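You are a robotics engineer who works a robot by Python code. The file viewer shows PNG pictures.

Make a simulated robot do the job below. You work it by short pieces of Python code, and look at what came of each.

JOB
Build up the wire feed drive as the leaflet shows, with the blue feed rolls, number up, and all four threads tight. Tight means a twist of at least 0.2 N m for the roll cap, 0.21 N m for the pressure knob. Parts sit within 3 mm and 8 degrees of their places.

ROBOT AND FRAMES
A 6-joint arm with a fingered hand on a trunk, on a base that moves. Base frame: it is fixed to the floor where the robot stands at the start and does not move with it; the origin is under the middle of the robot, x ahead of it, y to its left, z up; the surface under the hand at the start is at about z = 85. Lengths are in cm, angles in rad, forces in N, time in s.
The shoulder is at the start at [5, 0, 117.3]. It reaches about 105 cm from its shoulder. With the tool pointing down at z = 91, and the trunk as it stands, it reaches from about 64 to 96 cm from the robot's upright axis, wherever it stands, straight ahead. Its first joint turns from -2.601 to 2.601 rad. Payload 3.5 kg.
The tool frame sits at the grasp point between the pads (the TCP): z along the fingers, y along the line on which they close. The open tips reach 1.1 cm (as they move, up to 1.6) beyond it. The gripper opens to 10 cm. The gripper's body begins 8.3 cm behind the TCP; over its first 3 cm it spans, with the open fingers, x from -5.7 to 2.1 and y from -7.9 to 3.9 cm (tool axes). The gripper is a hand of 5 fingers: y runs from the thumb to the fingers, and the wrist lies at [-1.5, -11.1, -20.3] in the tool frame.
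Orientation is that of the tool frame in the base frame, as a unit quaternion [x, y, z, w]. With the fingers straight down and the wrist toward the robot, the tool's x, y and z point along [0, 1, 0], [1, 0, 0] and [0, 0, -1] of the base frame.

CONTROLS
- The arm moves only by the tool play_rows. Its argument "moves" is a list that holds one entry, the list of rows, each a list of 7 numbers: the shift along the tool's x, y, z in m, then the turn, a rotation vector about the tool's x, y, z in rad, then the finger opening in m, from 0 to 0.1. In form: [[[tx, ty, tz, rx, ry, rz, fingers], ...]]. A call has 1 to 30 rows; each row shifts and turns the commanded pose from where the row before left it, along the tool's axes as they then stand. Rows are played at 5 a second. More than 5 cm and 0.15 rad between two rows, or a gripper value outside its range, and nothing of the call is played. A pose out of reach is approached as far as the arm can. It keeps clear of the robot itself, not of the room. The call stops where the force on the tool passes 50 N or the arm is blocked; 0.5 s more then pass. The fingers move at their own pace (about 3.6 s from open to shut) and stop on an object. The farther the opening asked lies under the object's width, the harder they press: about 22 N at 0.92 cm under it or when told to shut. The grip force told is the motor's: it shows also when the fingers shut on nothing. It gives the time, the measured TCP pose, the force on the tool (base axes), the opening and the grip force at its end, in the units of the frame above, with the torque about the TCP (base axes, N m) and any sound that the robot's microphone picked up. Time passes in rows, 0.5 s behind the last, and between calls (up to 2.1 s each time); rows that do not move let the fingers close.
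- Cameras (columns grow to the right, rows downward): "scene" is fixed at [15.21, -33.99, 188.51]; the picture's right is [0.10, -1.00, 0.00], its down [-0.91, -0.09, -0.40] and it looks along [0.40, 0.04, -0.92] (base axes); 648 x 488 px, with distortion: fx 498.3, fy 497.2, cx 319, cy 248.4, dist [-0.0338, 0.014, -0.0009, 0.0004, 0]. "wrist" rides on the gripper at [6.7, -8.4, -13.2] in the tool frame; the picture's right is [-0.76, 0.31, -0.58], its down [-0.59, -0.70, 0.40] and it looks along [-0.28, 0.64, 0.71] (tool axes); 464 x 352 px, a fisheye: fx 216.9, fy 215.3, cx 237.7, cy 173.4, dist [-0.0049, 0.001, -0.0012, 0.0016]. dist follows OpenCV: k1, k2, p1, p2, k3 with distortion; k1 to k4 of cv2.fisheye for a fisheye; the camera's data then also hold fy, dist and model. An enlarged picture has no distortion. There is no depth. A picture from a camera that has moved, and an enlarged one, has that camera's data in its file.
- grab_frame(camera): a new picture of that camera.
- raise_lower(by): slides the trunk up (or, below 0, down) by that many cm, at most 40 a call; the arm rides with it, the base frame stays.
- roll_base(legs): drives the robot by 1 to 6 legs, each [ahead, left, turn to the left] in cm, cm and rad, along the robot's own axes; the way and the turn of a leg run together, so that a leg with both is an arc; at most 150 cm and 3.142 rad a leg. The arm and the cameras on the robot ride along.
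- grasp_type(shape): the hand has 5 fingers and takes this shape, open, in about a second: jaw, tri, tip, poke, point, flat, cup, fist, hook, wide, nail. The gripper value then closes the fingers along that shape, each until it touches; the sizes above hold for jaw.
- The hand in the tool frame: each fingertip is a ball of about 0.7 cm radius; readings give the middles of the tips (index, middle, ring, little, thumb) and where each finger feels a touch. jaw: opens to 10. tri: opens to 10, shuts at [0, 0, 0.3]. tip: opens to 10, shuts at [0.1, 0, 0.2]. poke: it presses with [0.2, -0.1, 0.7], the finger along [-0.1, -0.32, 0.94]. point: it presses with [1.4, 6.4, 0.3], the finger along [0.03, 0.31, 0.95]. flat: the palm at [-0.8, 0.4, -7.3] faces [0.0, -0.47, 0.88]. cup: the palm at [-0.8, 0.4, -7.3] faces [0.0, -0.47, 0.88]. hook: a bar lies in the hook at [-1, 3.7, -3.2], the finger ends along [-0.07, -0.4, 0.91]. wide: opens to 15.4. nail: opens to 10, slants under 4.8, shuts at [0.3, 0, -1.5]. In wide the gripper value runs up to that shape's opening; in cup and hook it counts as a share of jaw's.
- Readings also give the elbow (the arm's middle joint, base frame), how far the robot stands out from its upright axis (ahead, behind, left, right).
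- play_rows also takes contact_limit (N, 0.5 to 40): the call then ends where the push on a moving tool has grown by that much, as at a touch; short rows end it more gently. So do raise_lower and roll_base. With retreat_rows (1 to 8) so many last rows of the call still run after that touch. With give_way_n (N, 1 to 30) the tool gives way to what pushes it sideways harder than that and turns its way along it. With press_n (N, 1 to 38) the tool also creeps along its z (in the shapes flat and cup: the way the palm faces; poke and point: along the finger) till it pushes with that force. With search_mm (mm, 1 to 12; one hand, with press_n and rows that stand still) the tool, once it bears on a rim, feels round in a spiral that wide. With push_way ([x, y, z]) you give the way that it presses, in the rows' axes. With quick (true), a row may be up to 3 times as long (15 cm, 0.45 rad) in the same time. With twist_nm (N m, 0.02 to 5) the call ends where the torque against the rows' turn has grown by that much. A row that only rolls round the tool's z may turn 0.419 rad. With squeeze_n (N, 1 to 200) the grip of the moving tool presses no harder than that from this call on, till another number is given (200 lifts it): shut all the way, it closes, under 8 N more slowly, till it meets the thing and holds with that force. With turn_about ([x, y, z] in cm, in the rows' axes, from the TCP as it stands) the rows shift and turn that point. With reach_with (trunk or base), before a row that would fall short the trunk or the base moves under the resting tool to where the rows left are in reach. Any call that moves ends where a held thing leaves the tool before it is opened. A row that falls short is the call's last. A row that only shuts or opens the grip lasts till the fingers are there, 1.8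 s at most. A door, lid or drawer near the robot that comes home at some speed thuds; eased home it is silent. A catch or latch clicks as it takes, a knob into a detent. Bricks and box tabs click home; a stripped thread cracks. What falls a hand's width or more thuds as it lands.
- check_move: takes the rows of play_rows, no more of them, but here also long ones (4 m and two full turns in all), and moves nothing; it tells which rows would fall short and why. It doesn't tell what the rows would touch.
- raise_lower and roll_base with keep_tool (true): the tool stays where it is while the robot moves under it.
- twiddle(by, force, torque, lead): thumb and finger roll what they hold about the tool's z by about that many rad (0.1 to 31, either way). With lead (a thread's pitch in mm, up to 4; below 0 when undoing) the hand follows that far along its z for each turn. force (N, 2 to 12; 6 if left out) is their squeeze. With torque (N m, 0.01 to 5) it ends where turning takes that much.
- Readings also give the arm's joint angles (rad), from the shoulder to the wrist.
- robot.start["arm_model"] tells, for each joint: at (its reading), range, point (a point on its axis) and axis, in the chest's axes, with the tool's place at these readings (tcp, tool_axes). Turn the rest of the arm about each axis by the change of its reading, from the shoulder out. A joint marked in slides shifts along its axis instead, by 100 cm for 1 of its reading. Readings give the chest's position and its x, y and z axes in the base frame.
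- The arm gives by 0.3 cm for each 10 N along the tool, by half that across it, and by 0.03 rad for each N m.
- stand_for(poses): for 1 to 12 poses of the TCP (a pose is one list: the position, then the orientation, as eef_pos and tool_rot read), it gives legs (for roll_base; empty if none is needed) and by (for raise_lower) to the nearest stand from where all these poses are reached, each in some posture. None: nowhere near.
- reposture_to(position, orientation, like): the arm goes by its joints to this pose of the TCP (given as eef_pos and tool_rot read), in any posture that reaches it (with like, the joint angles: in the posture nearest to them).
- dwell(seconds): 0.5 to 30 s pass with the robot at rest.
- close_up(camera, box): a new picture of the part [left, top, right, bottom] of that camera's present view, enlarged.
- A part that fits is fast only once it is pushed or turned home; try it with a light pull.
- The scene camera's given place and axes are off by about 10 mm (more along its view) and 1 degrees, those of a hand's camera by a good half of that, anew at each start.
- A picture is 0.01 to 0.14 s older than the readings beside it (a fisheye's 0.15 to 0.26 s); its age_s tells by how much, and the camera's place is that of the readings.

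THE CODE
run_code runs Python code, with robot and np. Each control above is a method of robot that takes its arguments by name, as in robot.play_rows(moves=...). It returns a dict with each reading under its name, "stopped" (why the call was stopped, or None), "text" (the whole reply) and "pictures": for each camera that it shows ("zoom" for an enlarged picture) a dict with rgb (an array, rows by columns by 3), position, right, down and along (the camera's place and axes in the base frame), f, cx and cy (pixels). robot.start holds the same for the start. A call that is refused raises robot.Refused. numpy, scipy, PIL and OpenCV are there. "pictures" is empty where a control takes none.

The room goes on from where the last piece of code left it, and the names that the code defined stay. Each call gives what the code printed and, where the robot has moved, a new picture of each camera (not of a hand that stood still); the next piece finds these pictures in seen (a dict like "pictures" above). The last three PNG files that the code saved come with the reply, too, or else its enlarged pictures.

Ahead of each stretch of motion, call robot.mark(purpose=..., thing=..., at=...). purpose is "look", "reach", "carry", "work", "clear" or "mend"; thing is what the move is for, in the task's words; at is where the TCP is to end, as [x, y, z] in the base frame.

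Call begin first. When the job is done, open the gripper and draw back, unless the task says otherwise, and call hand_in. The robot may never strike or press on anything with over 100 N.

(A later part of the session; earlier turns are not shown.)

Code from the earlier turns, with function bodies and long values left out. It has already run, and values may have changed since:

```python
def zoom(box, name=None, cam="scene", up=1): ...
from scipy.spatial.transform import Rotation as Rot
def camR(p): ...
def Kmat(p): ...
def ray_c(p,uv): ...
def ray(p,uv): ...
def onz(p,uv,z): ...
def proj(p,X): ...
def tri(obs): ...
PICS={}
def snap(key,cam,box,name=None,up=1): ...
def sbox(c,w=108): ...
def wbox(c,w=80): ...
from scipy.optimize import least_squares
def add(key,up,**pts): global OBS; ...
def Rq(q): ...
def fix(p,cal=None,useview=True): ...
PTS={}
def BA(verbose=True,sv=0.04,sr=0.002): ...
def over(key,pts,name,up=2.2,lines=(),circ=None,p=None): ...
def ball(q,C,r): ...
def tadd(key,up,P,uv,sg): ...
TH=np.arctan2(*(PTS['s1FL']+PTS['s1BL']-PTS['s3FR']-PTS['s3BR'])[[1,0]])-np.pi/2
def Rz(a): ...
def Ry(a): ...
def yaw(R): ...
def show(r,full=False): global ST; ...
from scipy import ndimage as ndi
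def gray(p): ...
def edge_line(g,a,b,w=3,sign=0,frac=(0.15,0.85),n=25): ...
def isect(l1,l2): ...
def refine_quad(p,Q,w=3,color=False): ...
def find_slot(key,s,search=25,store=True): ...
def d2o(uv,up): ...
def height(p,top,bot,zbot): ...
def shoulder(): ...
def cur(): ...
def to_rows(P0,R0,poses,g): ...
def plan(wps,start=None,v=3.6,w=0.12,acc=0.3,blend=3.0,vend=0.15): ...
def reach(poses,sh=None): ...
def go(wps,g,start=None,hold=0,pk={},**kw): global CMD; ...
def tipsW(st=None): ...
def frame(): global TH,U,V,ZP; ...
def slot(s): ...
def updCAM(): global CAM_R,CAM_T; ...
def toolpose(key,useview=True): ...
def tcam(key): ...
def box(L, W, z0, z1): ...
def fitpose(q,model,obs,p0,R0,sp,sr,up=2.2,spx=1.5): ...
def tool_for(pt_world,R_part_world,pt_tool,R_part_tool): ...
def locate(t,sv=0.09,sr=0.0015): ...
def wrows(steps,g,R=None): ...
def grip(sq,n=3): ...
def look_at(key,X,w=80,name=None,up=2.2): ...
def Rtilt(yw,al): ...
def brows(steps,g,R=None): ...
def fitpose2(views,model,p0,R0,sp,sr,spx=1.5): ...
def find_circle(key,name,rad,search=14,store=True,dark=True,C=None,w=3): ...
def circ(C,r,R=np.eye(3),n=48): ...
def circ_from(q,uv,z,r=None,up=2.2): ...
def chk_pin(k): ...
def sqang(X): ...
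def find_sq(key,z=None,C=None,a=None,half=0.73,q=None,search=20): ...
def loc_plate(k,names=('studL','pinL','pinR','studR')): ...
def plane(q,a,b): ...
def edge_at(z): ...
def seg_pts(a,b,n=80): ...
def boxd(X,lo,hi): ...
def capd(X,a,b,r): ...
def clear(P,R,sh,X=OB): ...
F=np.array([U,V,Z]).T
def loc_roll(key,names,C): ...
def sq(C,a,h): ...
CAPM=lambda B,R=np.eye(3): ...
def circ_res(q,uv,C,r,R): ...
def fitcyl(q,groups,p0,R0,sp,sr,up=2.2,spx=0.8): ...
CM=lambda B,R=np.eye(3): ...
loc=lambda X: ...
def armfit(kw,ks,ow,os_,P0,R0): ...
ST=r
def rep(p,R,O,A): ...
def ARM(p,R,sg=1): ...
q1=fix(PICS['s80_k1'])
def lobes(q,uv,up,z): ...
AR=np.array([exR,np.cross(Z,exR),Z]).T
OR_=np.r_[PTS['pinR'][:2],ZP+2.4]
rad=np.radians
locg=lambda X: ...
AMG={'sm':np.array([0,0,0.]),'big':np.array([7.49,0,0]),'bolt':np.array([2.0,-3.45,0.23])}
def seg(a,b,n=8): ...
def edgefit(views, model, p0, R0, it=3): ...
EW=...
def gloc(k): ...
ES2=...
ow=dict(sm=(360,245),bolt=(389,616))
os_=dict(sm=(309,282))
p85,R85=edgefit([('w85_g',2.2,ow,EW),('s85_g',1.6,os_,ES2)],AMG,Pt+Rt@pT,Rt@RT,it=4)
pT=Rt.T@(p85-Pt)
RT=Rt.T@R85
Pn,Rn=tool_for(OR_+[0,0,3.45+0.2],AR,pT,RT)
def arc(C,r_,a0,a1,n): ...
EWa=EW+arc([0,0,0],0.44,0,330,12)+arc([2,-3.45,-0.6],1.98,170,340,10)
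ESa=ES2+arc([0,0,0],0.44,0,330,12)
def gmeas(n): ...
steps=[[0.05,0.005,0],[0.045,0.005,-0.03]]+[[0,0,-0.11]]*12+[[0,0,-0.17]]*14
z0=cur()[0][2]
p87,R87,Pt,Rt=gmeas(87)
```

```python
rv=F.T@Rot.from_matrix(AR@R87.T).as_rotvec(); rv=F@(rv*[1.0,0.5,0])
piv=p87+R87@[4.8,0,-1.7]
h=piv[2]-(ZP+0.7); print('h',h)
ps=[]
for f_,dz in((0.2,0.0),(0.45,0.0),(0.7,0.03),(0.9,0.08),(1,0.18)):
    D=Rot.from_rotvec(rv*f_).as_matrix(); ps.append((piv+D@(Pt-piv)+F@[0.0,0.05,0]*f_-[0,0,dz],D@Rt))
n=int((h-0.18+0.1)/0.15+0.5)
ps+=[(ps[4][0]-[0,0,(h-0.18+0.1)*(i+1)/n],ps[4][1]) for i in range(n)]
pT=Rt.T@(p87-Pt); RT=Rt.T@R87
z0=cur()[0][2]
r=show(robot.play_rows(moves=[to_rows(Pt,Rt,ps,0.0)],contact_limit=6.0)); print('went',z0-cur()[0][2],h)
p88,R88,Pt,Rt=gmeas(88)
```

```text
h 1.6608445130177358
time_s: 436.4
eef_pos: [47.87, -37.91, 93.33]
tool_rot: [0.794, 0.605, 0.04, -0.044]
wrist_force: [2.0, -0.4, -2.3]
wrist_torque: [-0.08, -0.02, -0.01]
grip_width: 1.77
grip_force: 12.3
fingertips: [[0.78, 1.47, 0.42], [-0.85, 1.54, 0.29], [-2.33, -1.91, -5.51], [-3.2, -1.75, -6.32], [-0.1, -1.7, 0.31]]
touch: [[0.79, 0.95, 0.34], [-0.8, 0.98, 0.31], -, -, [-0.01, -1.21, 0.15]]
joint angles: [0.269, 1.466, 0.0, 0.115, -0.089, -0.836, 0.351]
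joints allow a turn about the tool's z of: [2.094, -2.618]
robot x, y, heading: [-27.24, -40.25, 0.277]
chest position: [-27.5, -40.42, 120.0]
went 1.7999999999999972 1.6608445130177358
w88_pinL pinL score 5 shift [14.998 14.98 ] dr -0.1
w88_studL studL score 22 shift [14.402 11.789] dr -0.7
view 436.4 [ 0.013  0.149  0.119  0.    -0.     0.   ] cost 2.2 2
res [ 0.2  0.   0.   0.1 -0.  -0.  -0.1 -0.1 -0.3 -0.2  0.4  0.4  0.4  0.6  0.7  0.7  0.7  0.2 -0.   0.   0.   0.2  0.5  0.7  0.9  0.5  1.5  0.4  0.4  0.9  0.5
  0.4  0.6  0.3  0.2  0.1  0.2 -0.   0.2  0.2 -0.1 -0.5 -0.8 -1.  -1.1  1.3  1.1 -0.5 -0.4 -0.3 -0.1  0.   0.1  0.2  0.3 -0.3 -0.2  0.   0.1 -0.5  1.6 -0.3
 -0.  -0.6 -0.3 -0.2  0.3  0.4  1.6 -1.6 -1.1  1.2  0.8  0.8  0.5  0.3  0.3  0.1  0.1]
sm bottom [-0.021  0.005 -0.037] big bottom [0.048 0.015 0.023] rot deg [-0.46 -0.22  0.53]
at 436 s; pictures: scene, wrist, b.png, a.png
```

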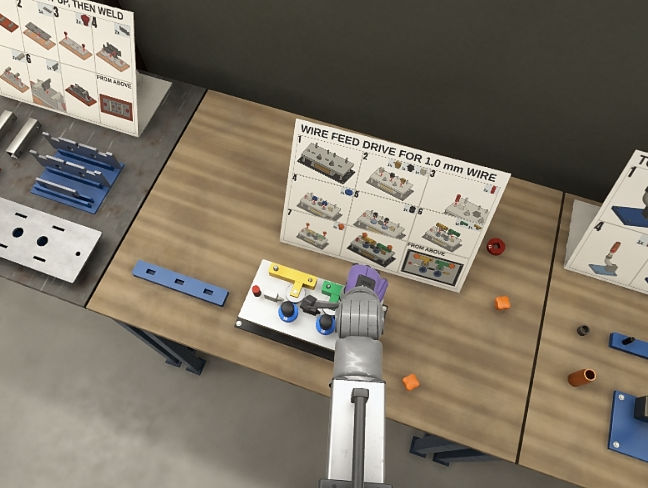

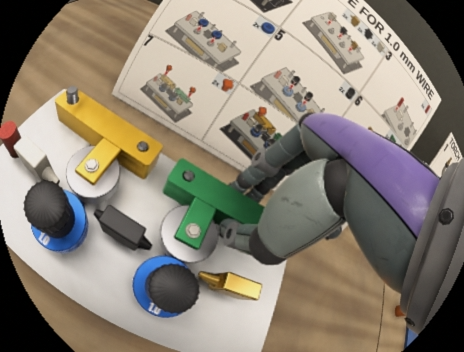

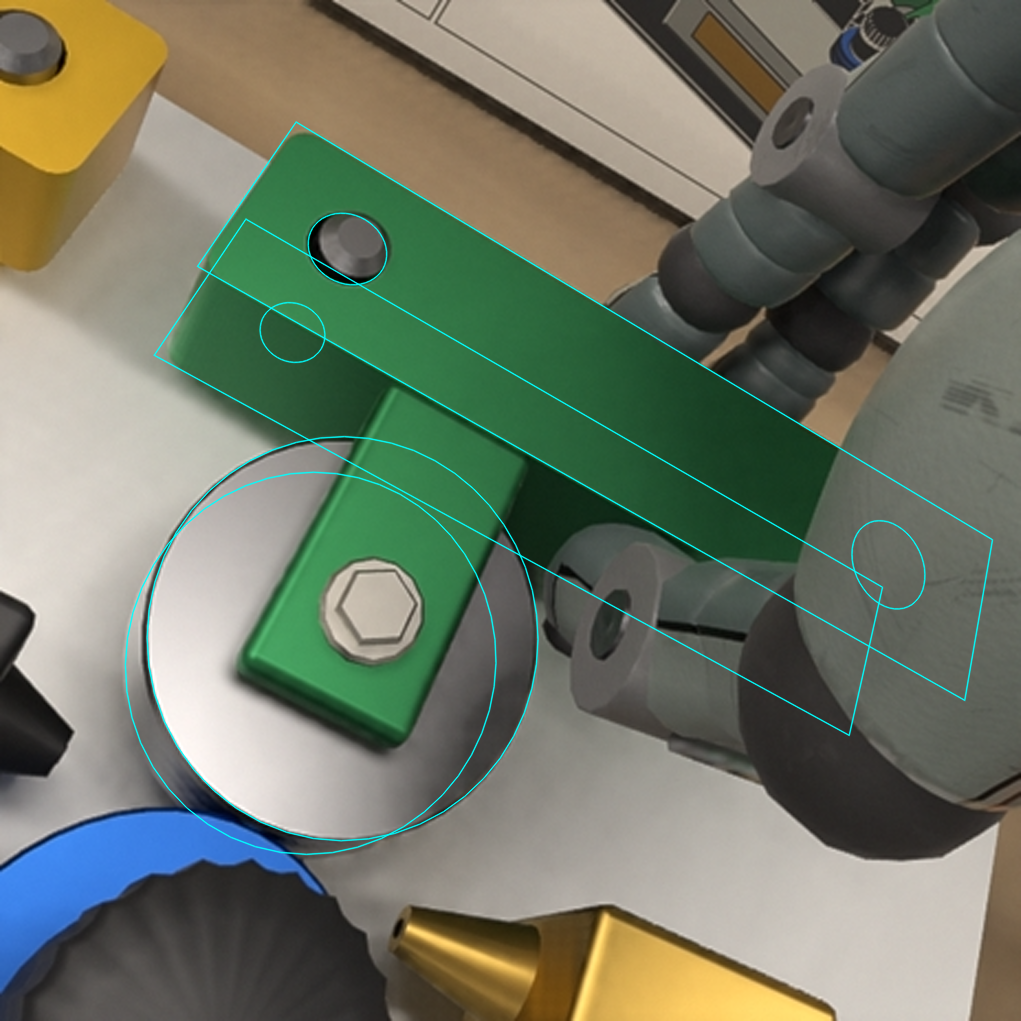

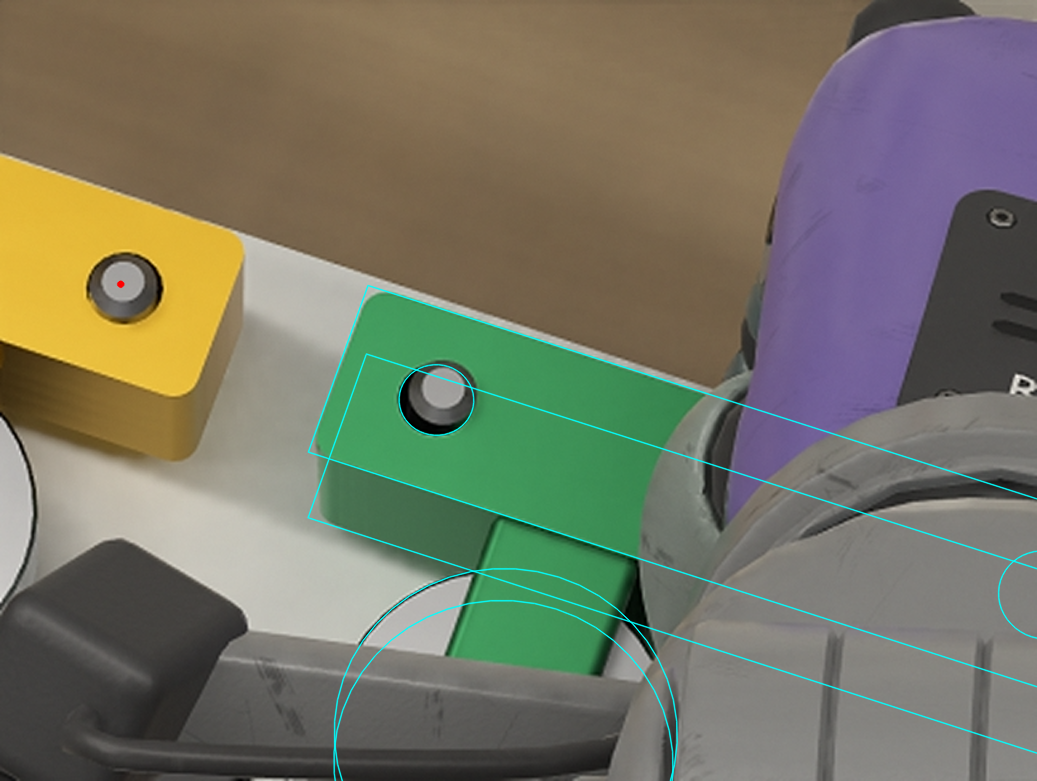

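```python
z0=cur()[0][2]; R=cur()[1]
r=show(robot.play_rows(moves=[[[0,0,0,0,0,0,0.0]]*4],press_n=4,push_way=[float(x) for x in R.T@[0,0,-1]])); print('went',z0-cur()[0][2])
P,R=cur()
robot.mark(purpose='clear',thing='green arm',at=[float(x) for x in P+[0,0,5.5]])
r=show(robot.play_rows(moves=[[[0,0,0,0,0,0,0.029]]],squeeze_n=7))
assert ST['grip_force']<2
r=show(robot.play_rows(moves=[wrows([[0.08,-0.05,0.3],[0,0,0.9],[0,0,1.4],[0,0,1.4],[0,0,1.0],[0,0,0.5]],2.9)]))
assert not r['stopped']
K1=F@[44.29,-41.43,87.6]; RK1=Ry(TH+rad(46))
robot.mark(purpose='reach',thing='first pressure knob',at=[float(x) for x in K1])
r=show(robot.grasp_type(shape='tip'))
wps=[(K1+F@[0.5,0.8,9.5],RK1),(K1+[0,0,2.7],RK1)]
pk=dict(blend=[6],v=3.0,acc=0.2,vend=0.1)
ps=plan(wps,**pk); t=robot.check_move(moves=[to_rows(*cur(),ps,4.2)])['text']; print(t)
if t.startswith('every row'):
    r=go(wps,4.2,hold=2,pk=pk)
    look_at('w89_k',K1-[0,0,0.7],80,'b.png')
    snap('s89','scene',sbox((315,303),140),'a.png',up=1.6)
```

```text
time_s: 437.3
eef_pos: [47.9, -37.93, 93.33]
tool_rot: [0.794, 0.605, 0.04, -0.044]
wrist_force: [0.7, -1.4, 0.1]
mean force: [2.82, -1.35, -1.09]
wrist_torque: [-0.04, -0.03, 0.01]
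grip_width: 1.77
grip_force: 11.6
fingertips: [[0.78, 1.47, 0.42], [-0.85, 1.54, 0.29], [-2.33, -1.91, -5.51], [-3.2, -1.75, -6.32], [-0.1, -1.7, 0.31]]
touch: [[0.82, 1.1, 0.38], [-0.82, 0.96, 0.28], -, -, [0.05, -1.24, 0.19]]
joint angles: [0.269, 1.463, 0.0, 0.115, -0.089, -0.834, 0.351]
joints allow a turn about the tool's z of: [2.094, -2.618]
robot x, y, heading: [-27.24, -40.25, 0.277]
chest position: [-27.49, -40.43, 120.0]
went 0.0
time_s: 438.9
eef_pos: [47.83, -37.83, 93.22]
tool_rot: [0.794, 0.605, 0.04, -0.045]
wrist_force: [-0.1, -0.7, 0.7]
mean force: [0.96, -0.4, 0.22]
wrist_torque: [0.02, 0.01, 0.04]
grip_width: 2.78
grip_force: 0.1
fingertips: [[0.8, 2.08, 0.41], [-0.81, 2.11, 0.34], [-2.28, -1.9, -4.5], [-3.31, -1.64, -5.38], [-0.01, -2.3, 0.26]]
joint angles: [0.269, 1.461, 0.0, 0.115, -0.087, -0.834, 0.351]
joints allow a turn about the tool's z of: [2.094, -2.618]
robot x, y, heading: [-27.24, -40.25, 0.277]
chest position: [-27.54, -40.41, 120.0]
time_s: 440.6
eef_pos: [47.85, -37.74, 98.69]
tool_rot: [0.794, 0.605, 0.04, -0.045]
wrist_force: [-0.1, -0.1, 0.4]
wrist_torque: [-0.01, -0.04, 0.02]
grip_width: 2.8
grip_force: 0.1
fingertips: [[0.8, 2.08, 0.41], [-0.81, 2.11, 0.34], [-2.4, -1.65, -4.05], [-3.36, -1.61, -4.85], [-0.01, -2.3, 0.26]]
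joint angles: [0.267, 1.555, 0.0, 0.112, -0.082, -0.927, 0.342]
joints allow a turn about the tool's z of: [1.92, -2.443]
robot x, y, heading: [-27.24, -40.25, 0.277]
chest position: [-27.54, -40.41, 120.0]
time_s: 441.5
eef_pos: [47.85, -37.74, 98.69]
tool_rot: [0.794, 0.605, 0.04, -0.045]
wrist_force: [-0.5, -0.3, -0.1]
wrist_torque: [0.01, -0.01, 0.02]
grip_width: 9.84
grip_force: 0.1
fingertips: [[0.06, 5.59, -0.1], [-0.93, -1.1, -3.0], [-2.4, -1.65, -4.05], [-3.36, -1.61, -4.85], [0.03, -5.4, 0.21]]
joint angles: [0.267, 1.553, 0.0, 0.112, -0.082, -0.927, 0.342]
robot x, y, heading: [-27.24, -40.25, 0.277]
chest position: [-27.53, -40.41, 120.0]
every row is in reach
fingertips at the last pose, as now bent (base frame): [[36.9, -48.7, 90.2], [31.7, -53.0, 93.2], [32.0, -54.6, 94.3], [32.5, -55.3, 95.1], [27.5, -54.5, 89.9]]
n=16 wrist dist 50.6..58.8 (48..81) bend 0.91..1.09
time_s: 445.5
eef_pos: [32.18, -51.71, 90.16]
tool_rot: [0.492, 0.871, 0.0, 0.0]
wrist_force: [0.7, -0.2, -0.3]
mean force: [0.19, 0.32, -0.07]
wrist_torque: [-0.02, 0.0, 0.01]
grip_width: 4.29
grip_force: 0.1
fingertips: [[0.05, 2.7, 0.36], [-0.88, -1.22, -3.22], [-2.24, -1.63, -4.07], [-3.26, -1.48, -4.91], [0.06, -2.9, 0.21]]
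joint angles: [0.675, 1.386, 0.0, 0.03, 0.597, -1.052, -1.161]
joints allow a turn about the tool's z of: [0.175, -1.745]
robot x, y, heading: [-27.24, -40.25, 0.277]
chest position: [-27.49, -40.41, 119.89]
err [ 0.046 -0.276 -0.14 ] [-0. -0. -0.]
at 446 s; pictures: scene, wrist, b.png, a.png
```

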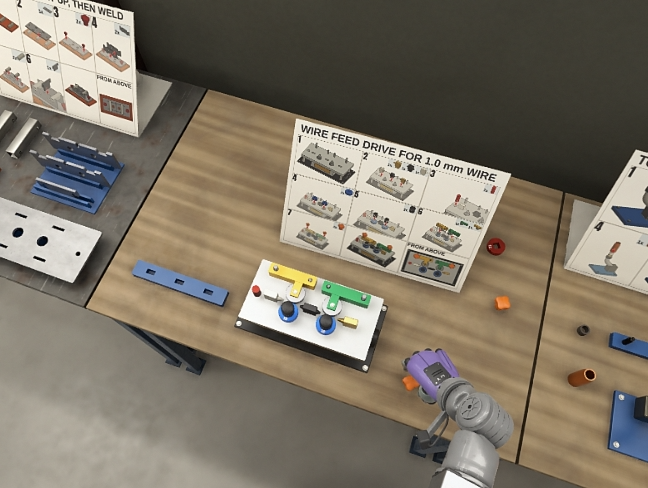

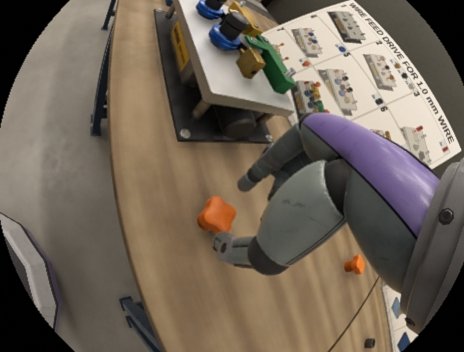

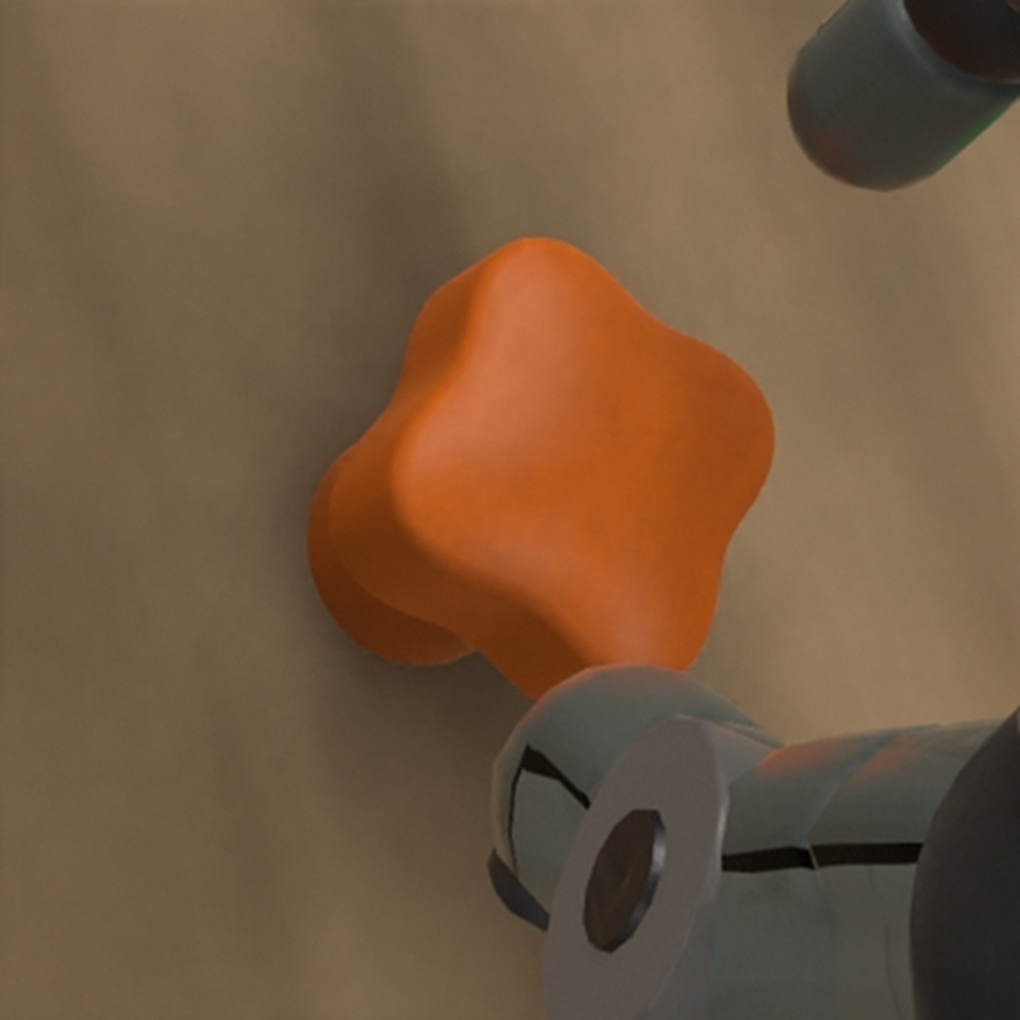

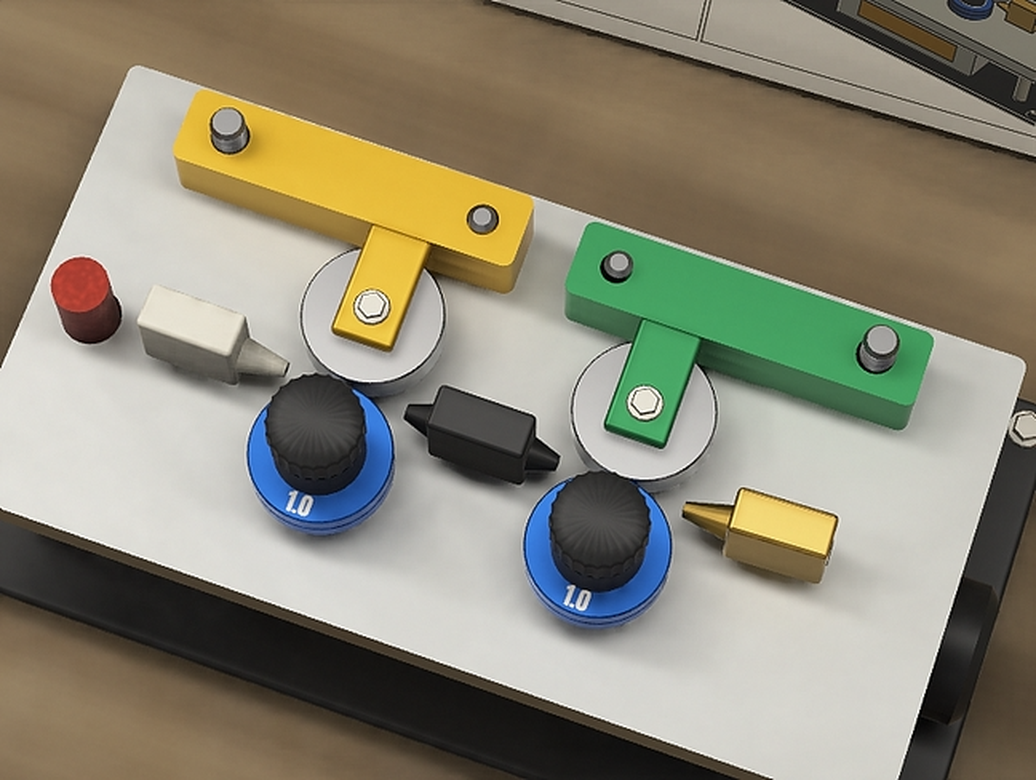

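```python
def kn_curve(C,R,r0,r1,r2,n=360):
    t=np.linspace(0,2*np.pi,n+1); rr=r0+r1*np.cos(4*t)+r2*np.cos(8*t); return C+np.c_[rr*np.cos(t),rr*np.sin(t),0*t]@R.T
def curve_res(q,uv,Xc):
    E=proj(q,Xc); n_=len(E)-1; d=np.linalg.norm(uv[:,None]-E[None,:-1],axis=2); i=d.argmin(1)
    t=E[(i+1)%n_]-E[(i-1)%n_]; n=np.c_[t[:,1],-t[:,0]]/np.linalg.norm(t,axis=1)[:,None]; return np.sum((uv-E[i])*n,1)
def kres(q,up,g,B,R,m):
    r0,r1,r2,h0,h1,rb=m; o=[]
    if 'top' in g: o.append(curve_res(q,d2o(g['top'],up),kn_curve(B+R[:,2]*h1,R,r0,r1,r2)))
    if 'low' in g: o.append(curve_res(q,d2o(g['low'],up),kn_curve(B+R[:,2]*h0,R,r0,r1,r2)))
    if 'base' in g: o.append(curve_res(q,d2o(g['base'],up),circ(B,rb,R,360)))
    return np.concatenate(o)
g89=dict(top=[(537,237),(590,258),(655,318),(720,351),(760,390),(775,440),(760,495),(728,550),(715,615),(698,657)],
 low=[(425,308),(410,345),(393,398),(365,433),(340,465),(329,515),(345,567),(385,603),(440,627),(480,653),(520,688)],
 base=[(322,480),(308,535),(318,585),(345,632),(385,660),(420,667),(455,661)])
gs=dict(top=[(370,269),(455,241),(500,204),(552,186),(605,208),(633,260),(657,322),(700,378),(725,437),(708,488)],low=[(300,358),(320,413),(358,470),(385,530),(420,590),(468,612)])
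q=fix(PICS['w89_k']); Pt,Rt=toolpose('w89_k')
def f(x):
    R=Rz(TH+x[0]); B=np.r_[K1[:2]+x[1:3],84.98]
    return np.r_[kres(q,2.2,g89,B+x[3:6],R,x[6:]),kres(q1,1.6,gs,B,R,x[6:]),x[3:6]/0.09]
s=least_squares(f,[0,0,0,0,0,0,1.46,0.21,0,1.7,2.9,0.93]); print(s.x,s.fun.round(1))
KM=s.x[6:]; Bk=np.r_[K1[:2]+s.x[1:3],84.98]+s.x[3:6]; Rk=Rz(TH+s.x[0])
KL=lambda B,R:[circ(B,KM[5],R),kn_curve(B+R[:,2]*KM[3],R,*KM[:3]),kn_curve(B+R[:,2]*KM[4],R,*KM[:3])]
over('w89_k',[],'b.png',lines=KL(Bk,Rk))
print(Rt.T@(Bk-Pt))
```

```text
[ 0.002  0.034 -0.035  0.095  0.059  0.044  1.48   0.207  0.004  1.767  2.72   0.95 ] [ 0.4  0.2  0.  -0.6  0.1  0.3  0.2  0.1 -0.5  0.2  0.3  0.3  0.5 -0.4 -1.2  0.1  0.1 -0.3 -0.3 -0.1  0.9 -0.1  0.   0.7 -0.2 -0.4 -0.1  0.1 -0.3  1.1 -0.
 -0.4 -1.   0.8  0.4  0.1 -0.2 -0.2  0.2  0.7 -1.9 -0.   0.7  0.2  1.1  0.7  0.5]
[0.159 0.124 5.259]
at 446 s; pictures: b.png
```

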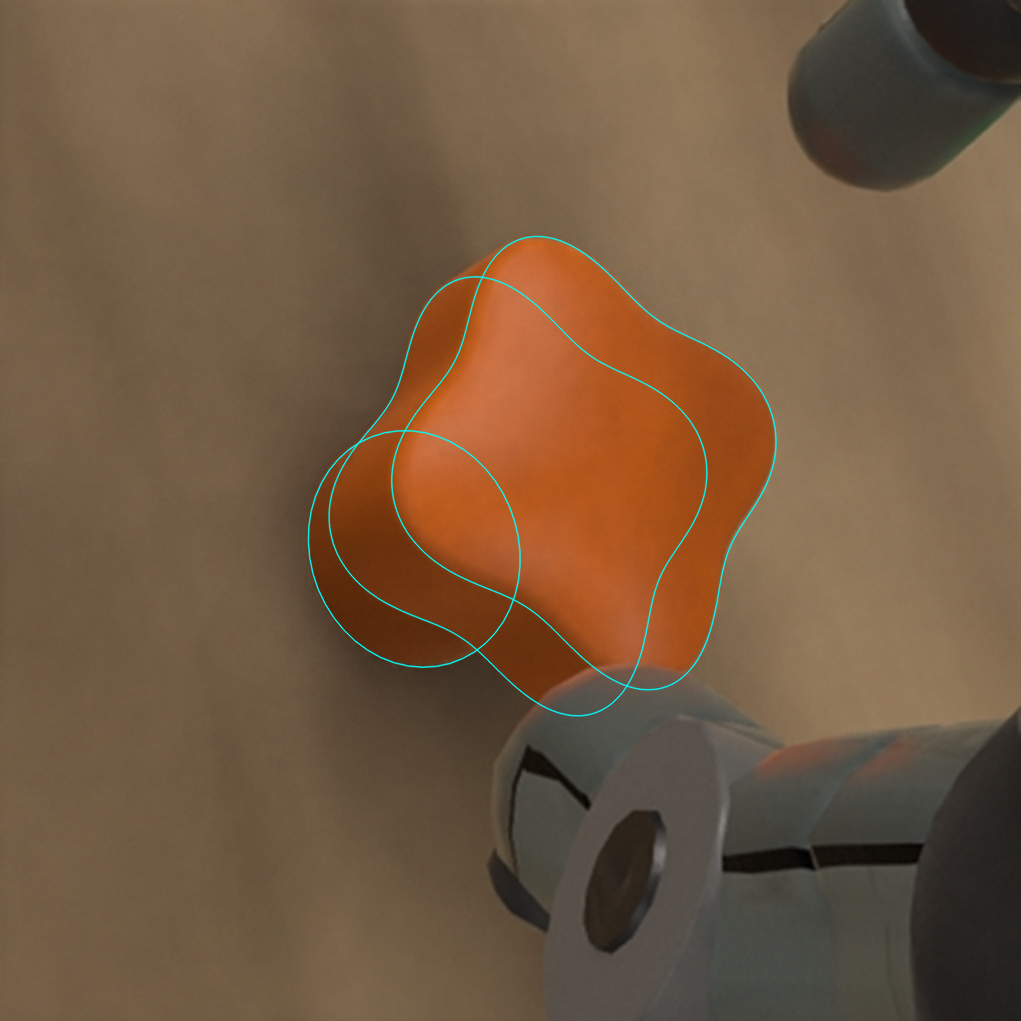

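```python
RK1=Ry(TH+rad(45.1))
G=Bk-RK1@np.array([0.08,-0.08,2.55])
r=go([(G,RK1)],lambda n:np.linspace(4.2,3.8,n),start=(Pt,Rt),hold=2,pk=dict(v=0.9,acc=0.3,vend=0.2))
snap('w90_k','wrist',wbox((225,207),84))
def kedges(key,B,R,w):
    q=fix(PICS[key]); im=PICS[key]['rgb'].astype(float); o=(im[...,0]-im[...,2])/(im.sum(2)+30); o=ndi.gaussian_filter(o,0.7); return q,o
Pt,Rt=toolpose('w90_k'); print(Rt.T@(Bk-s.x[3:6]-Pt))
over('w90_k',[],'b.png',lines=KL(Bk-s.x[3:6],Rk))
```

```text
n=8 wrist dist 51.0..51.4 (48..81) bend 1.00..1.05
time_s: 447.5
eef_pos: [32.31, -51.3, 87.52]
tool_rot: [0.499, 0.866, -0.002, -0.003]
wrist_force: [-0.9, -0.7, -0.5]
mean force: [-0.08, 0.09, 0.4]
wrist_torque: [-0.01, 0.01, -0.02]
grip_width: 3.98
grip_force: 0.1
fingertips: [[0.06, 2.58, 0.4], [-0.92, -1.14, -3.34], [-2.36, -1.77, -4.11], [-3.28, -1.56, -4.92], [0.09, -2.55, 0.14]]
joint angles: [0.665, 1.333, 0.0, 0.035, 0.6, -1.002, -1.162]
joints allow a turn about the tool's z of: [0.349, -2.094]
robot x, y, heading: [-27.24, -40.25, 0.277]
chest position: [-27.49, -40.41, 119.89]
err [-0.063  0.139 -0.054] [-0.     0.007 -0.002]
[-0.045 -0.213  2.522]
at 448 s; pictures: scene, wrist, b.png
```

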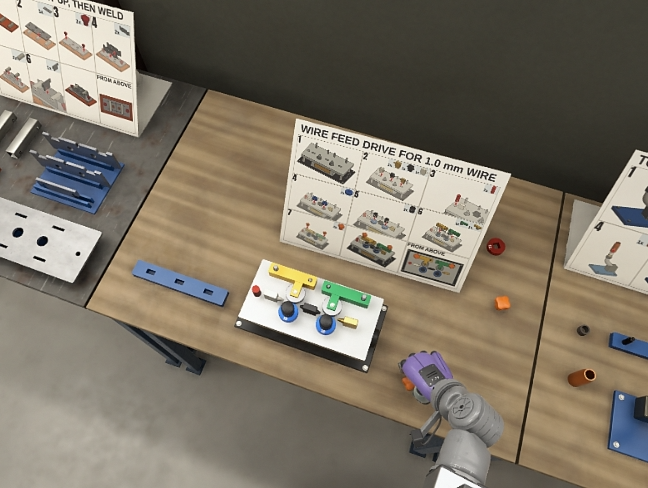

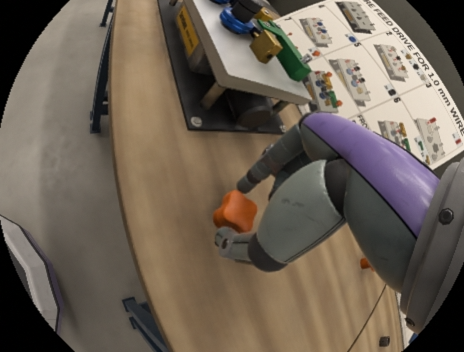

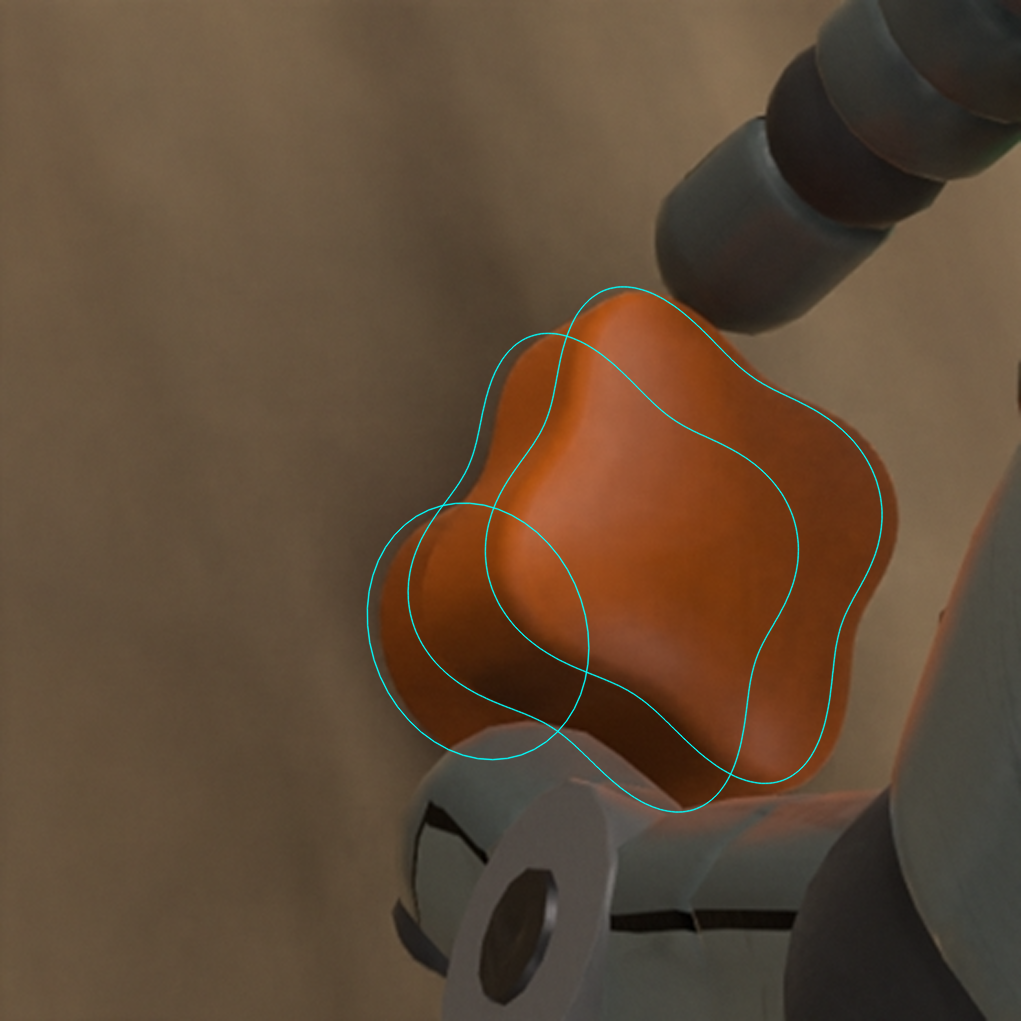

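```python
r=show(robot.play_rows(moves=[[[-0.0011,-0.0006,-0.0003,0,0,0,0.038],[-0.0011,-0.0006,-0.0003,0,0,0,0.038]]+[[0,0,0,0,0,0,0.0]]*3],squeeze_n=7))
snap('w91_k','wrist',wbox((225,207),84),'b.png',up=2.2)
```

```text
time_s: 449.8
eef_pos: [32.31, -51.69, 87.55]
tool_rot: [0.499, 0.866, -0.002, -0.003]
wrist_force: [-0.3, 0.7, -0.1]
mean force: [-0.21, 0.09, 0.31]
wrist_torque: [-0.01, 0.0, 0.0]
grip_width: 2.81
grip_force: 7.4
fingertips: [[0.02, 2.05, 0.35], [-0.81, -1.64, -4.43], [-2.34, -1.98, -5.15], [-3.0, -1.78, -5.96], [-0.06, -2.01, 0.18]]
touch: [[0.0, 1.62, 0.43], -, -, -, [0.03, -1.49, 0.22]]
joint angles: [0.668, 1.335, 0.0, 0.037, 0.6, -1.005, -1.164]
joints allow a turn about the tool's z of: [0.349, -2.094]
robot x, y, heading: [-27.24, -40.25, 0.277]
chest position: [-27.49, -40.41, 119.89]
at 450 s; pictures: scene, wrist, b.png
```

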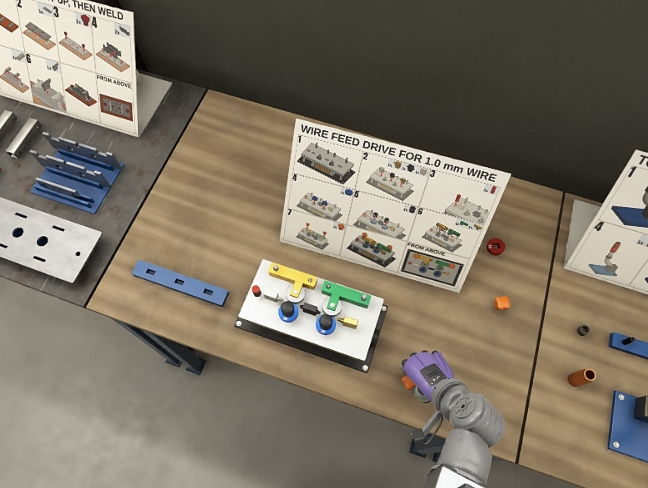

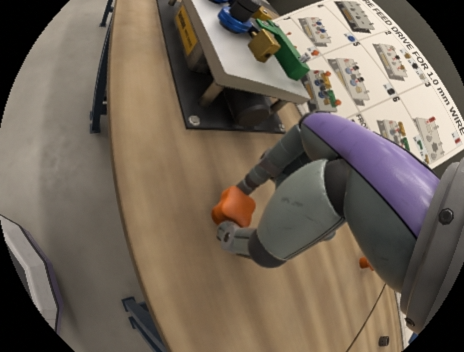

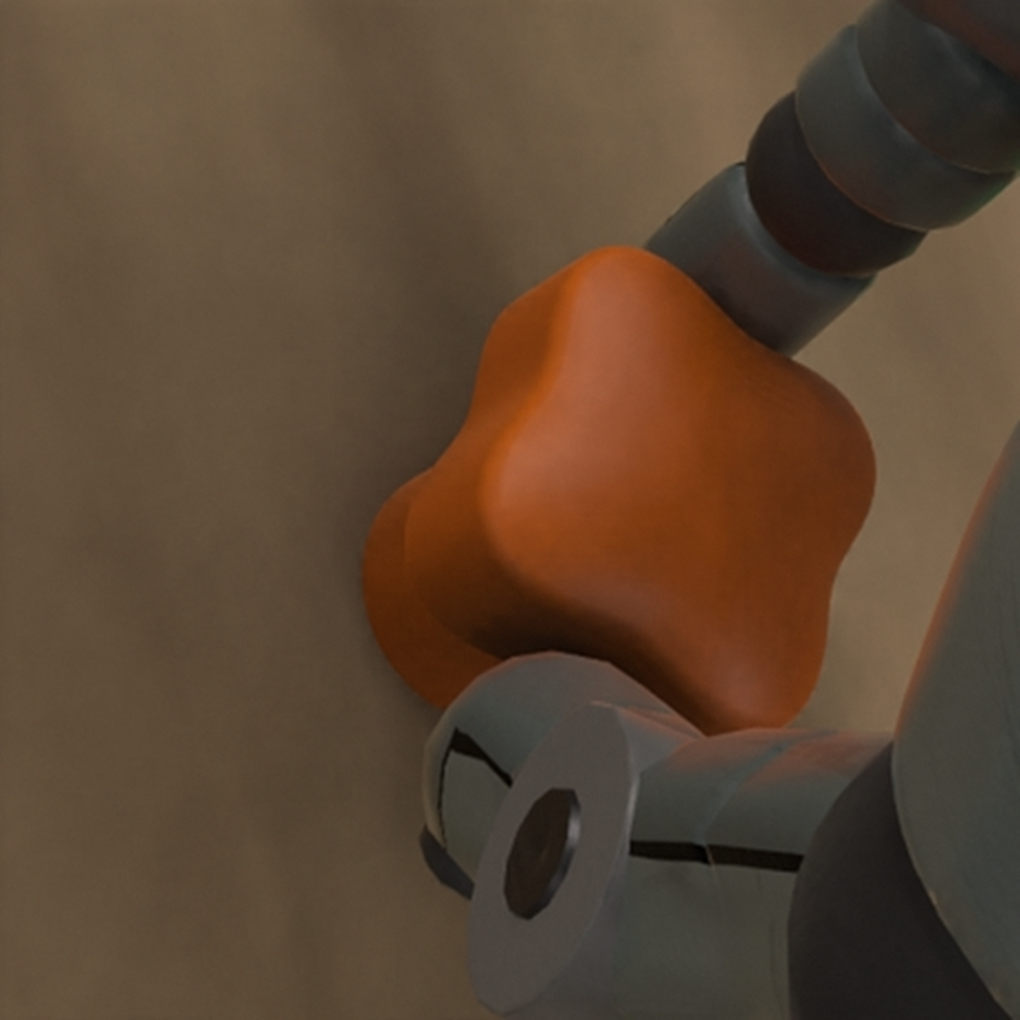

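```python
P,R=cur(); RS=Ry(TH+rad(25))
H=PTS['studL']+[0,0,1.5]-RS@np.array([0.1,0.05,2.5])
robot.mark(purpose='carry',thing='first pressure knob',at=[float(x) for x in PTS['studL']+[0,0,1.9]])
r=go([(P+[0,0,13],R),(H+[0,0,2.4],RS),(H,RS)],0.0,hold=2,pk=dict(blend=[7,2.2],v=3.0,acc=0.2,vend=0.1))
snap('w92_k','wrist',wbox((221,209),84),'b.png',up=2.2)
look_at('w92_pinL',PTS['pinL'],50); over('w92_pinL',[PTS['pinL']],'c.png',lines=[circ(PTS['pinL'],0.25)])
snap('s92','scene',sbox((277,266),50),'a.png',up=1.6)
```

```text
n=23 wrist dist 50.3..65.2 (48..81) bend 0.92..1.17
time_s: 455.4
eef_pos: [51.96, -22.43, 99.2]
tool_rot: [0.641, 0.768, 0.001, 0.002]
wrist_force: [1.0, -1.0, 0.0]
mean force: [-0.06, -0.1, -0.17]
wrist_torque: [0.0, 0.0, 0.02]
grip_width: 3.13
grip_force: 7.5
fingertips: [[0.02, 2.05, 0.35], [-0.85, -1.49, -4.86], [-2.29, -1.93, -5.57], [-3.18, -1.66, -6.27], [-0.03, -2.06, 0.21]]
touch: [[-0.02, 1.62, 0.41], -, -, -, [0.04, -1.48, 0.18]]
joint angles: [0.07, 1.564, 0.0, 0.169, -0.019, -0.911, 0.028]
joints allow a turn about the tool's z of: [2.094, -1.92]
robot x, y, heading: [-27.24, -40.25, 0.277]
chest position: [-27.33, -40.31, 119.85]
err [0.079 0.052 0.234] [-0.001 -0.004  0.004]
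at 455 s; pictures: scene, wrist, b.png, c.png, a.png
```

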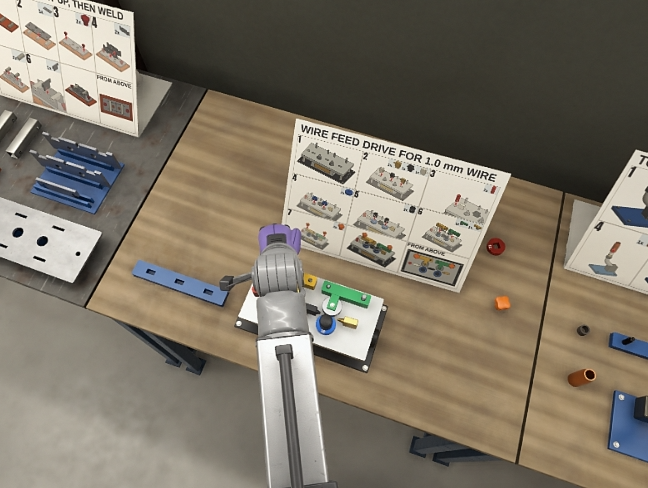

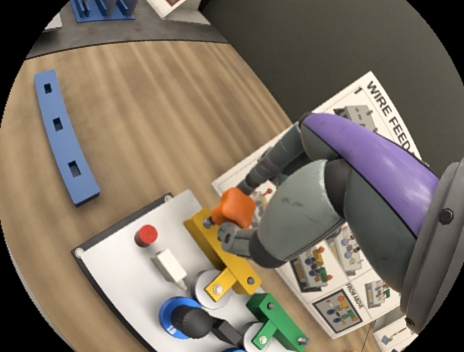

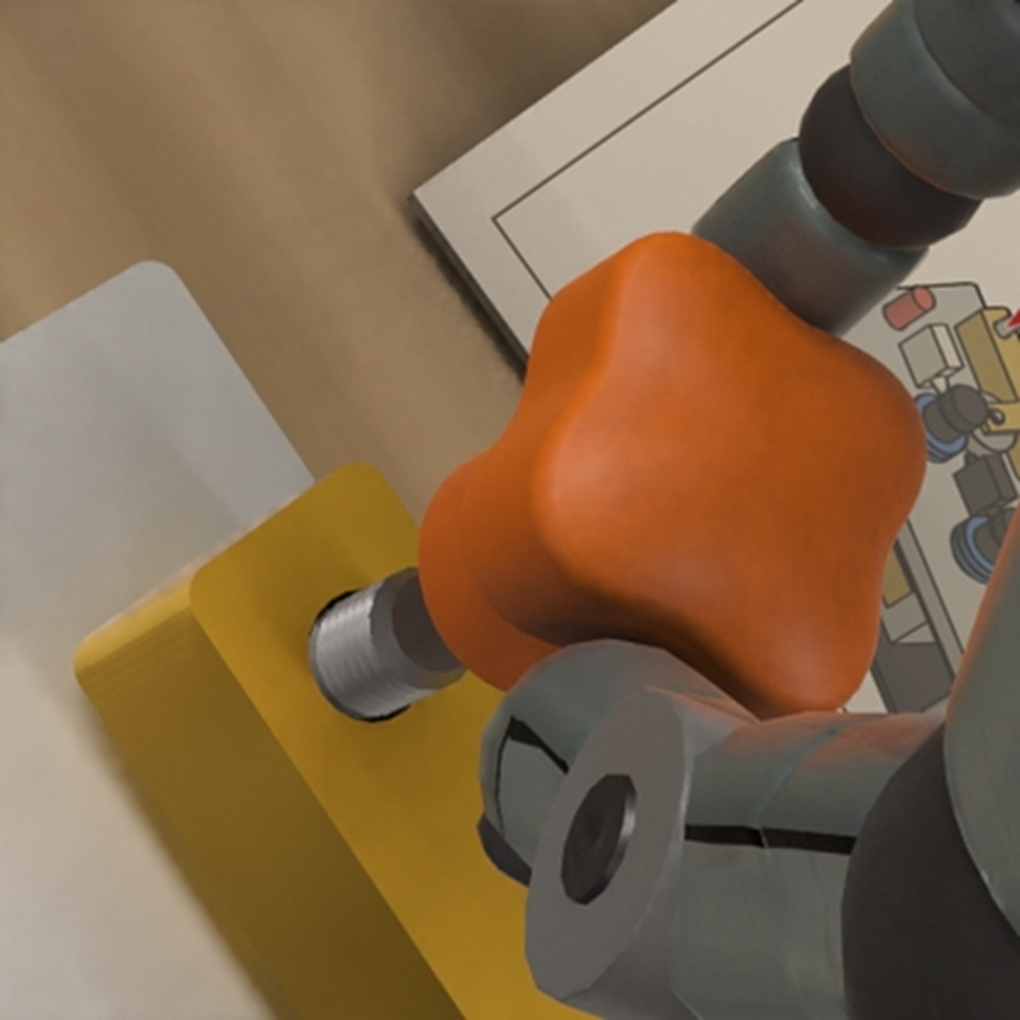

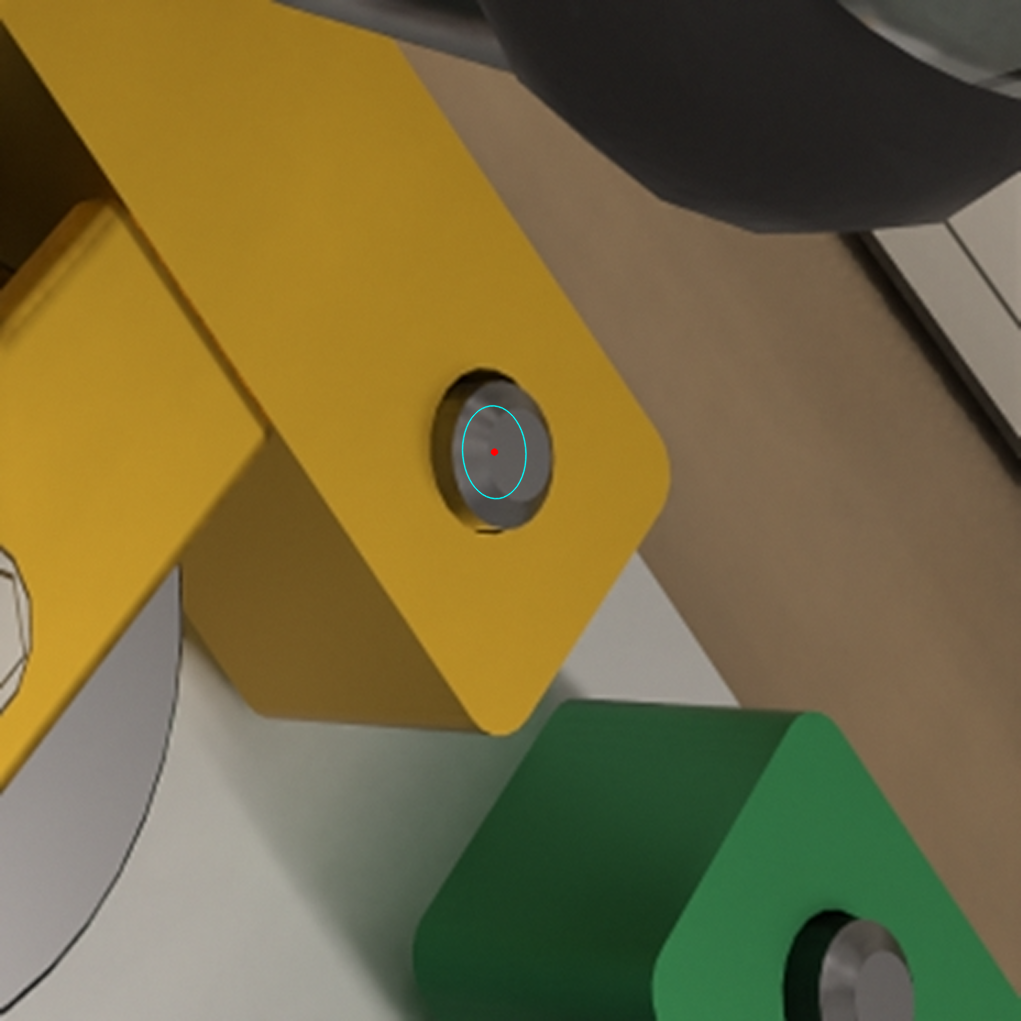

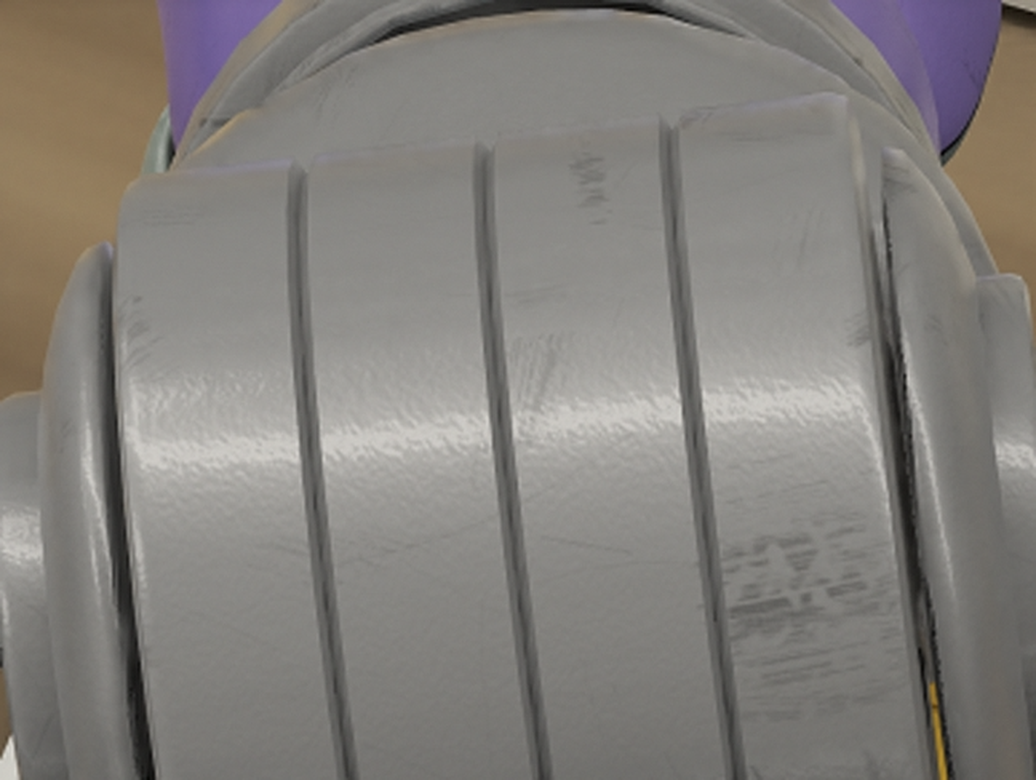

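```python
add('w92_pinL',2.2,pinL=(520,455)); add('w92_k',2.2,studL=(437,622)); locate(ST['time_s'])
def kfit(key,g,Bt0,Rk0,sp=(.1,.1,.08)):
    q=fix(PICS[key]); Pt,Rt=toolpose(key)
    def f(x):
        R=Rot.from_rotvec(x[3:]).as_matrix()@Rk0
        return np.r_[kres(q,2.2,g,Pt+Rt@(Bt0+x[:3]),R,KM)/0.7,x[:3]/sp,x[3:]/[0.08,0.08,0.5]]
    s=least_squares(f,np.zeros(6)); print((s.fun[:-6]*0.7).round(1))
    R=Rot.from_rotvec(s.x[3:]).as_matrix()@Rk0; print('B tool',Bt0+s.x[:3],'axis',F.T@R[:,2])
    return Bt0+s.x[:3],R
g92=dict(top=[(668,232),(725,253),(790,312),(850,346),(900,380),(926,450),(910,515),(884,575),(876,645),(852,697)],
 low=[(541,315),(528,365),(513,418),(480,458),(462,515),(475,572),(510,620),(550,641)],base=[(440,485),(422,525),(420,570),(432,617),(460,660),(495,687)])
Bt,Rk=kfit('w92_k',g92,np.array([0.03,0.05,2.55]),Rz(TH+rad(25-45)))
Pt,Rt=toolpose('w92_k'); B=Pt+Rt@Bt; print(F.T@(B-PTS['studL']))
over('w92_k',[PTS['studL']],'b.png',lines=KL(B,Rk)+[circ(PTS['studL'],0.4),circ(PTS['studL']-[0,0,1.05],0.49)])
```

```text
view 455.4 [-0.058  0.115 -0.1    0.     0.     0.   ] cost 1.8 2
[ 1.4  0.2 -0.   0.6 -0.9 -0.1 -0.5 -0.1 -0.4  0.2 -0.8 -0.5  0.1 -2.   0.2  2.1 -0.5 -0.6 -0.2 -0.2  0.2  0.1  0.   0. ]
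B tool [ 0.049 -0.006  2.513] axis [-0.007  0.008  1.   ]
[-0.107  0.054  1.619]
at 455 s; pictures: b.png
```

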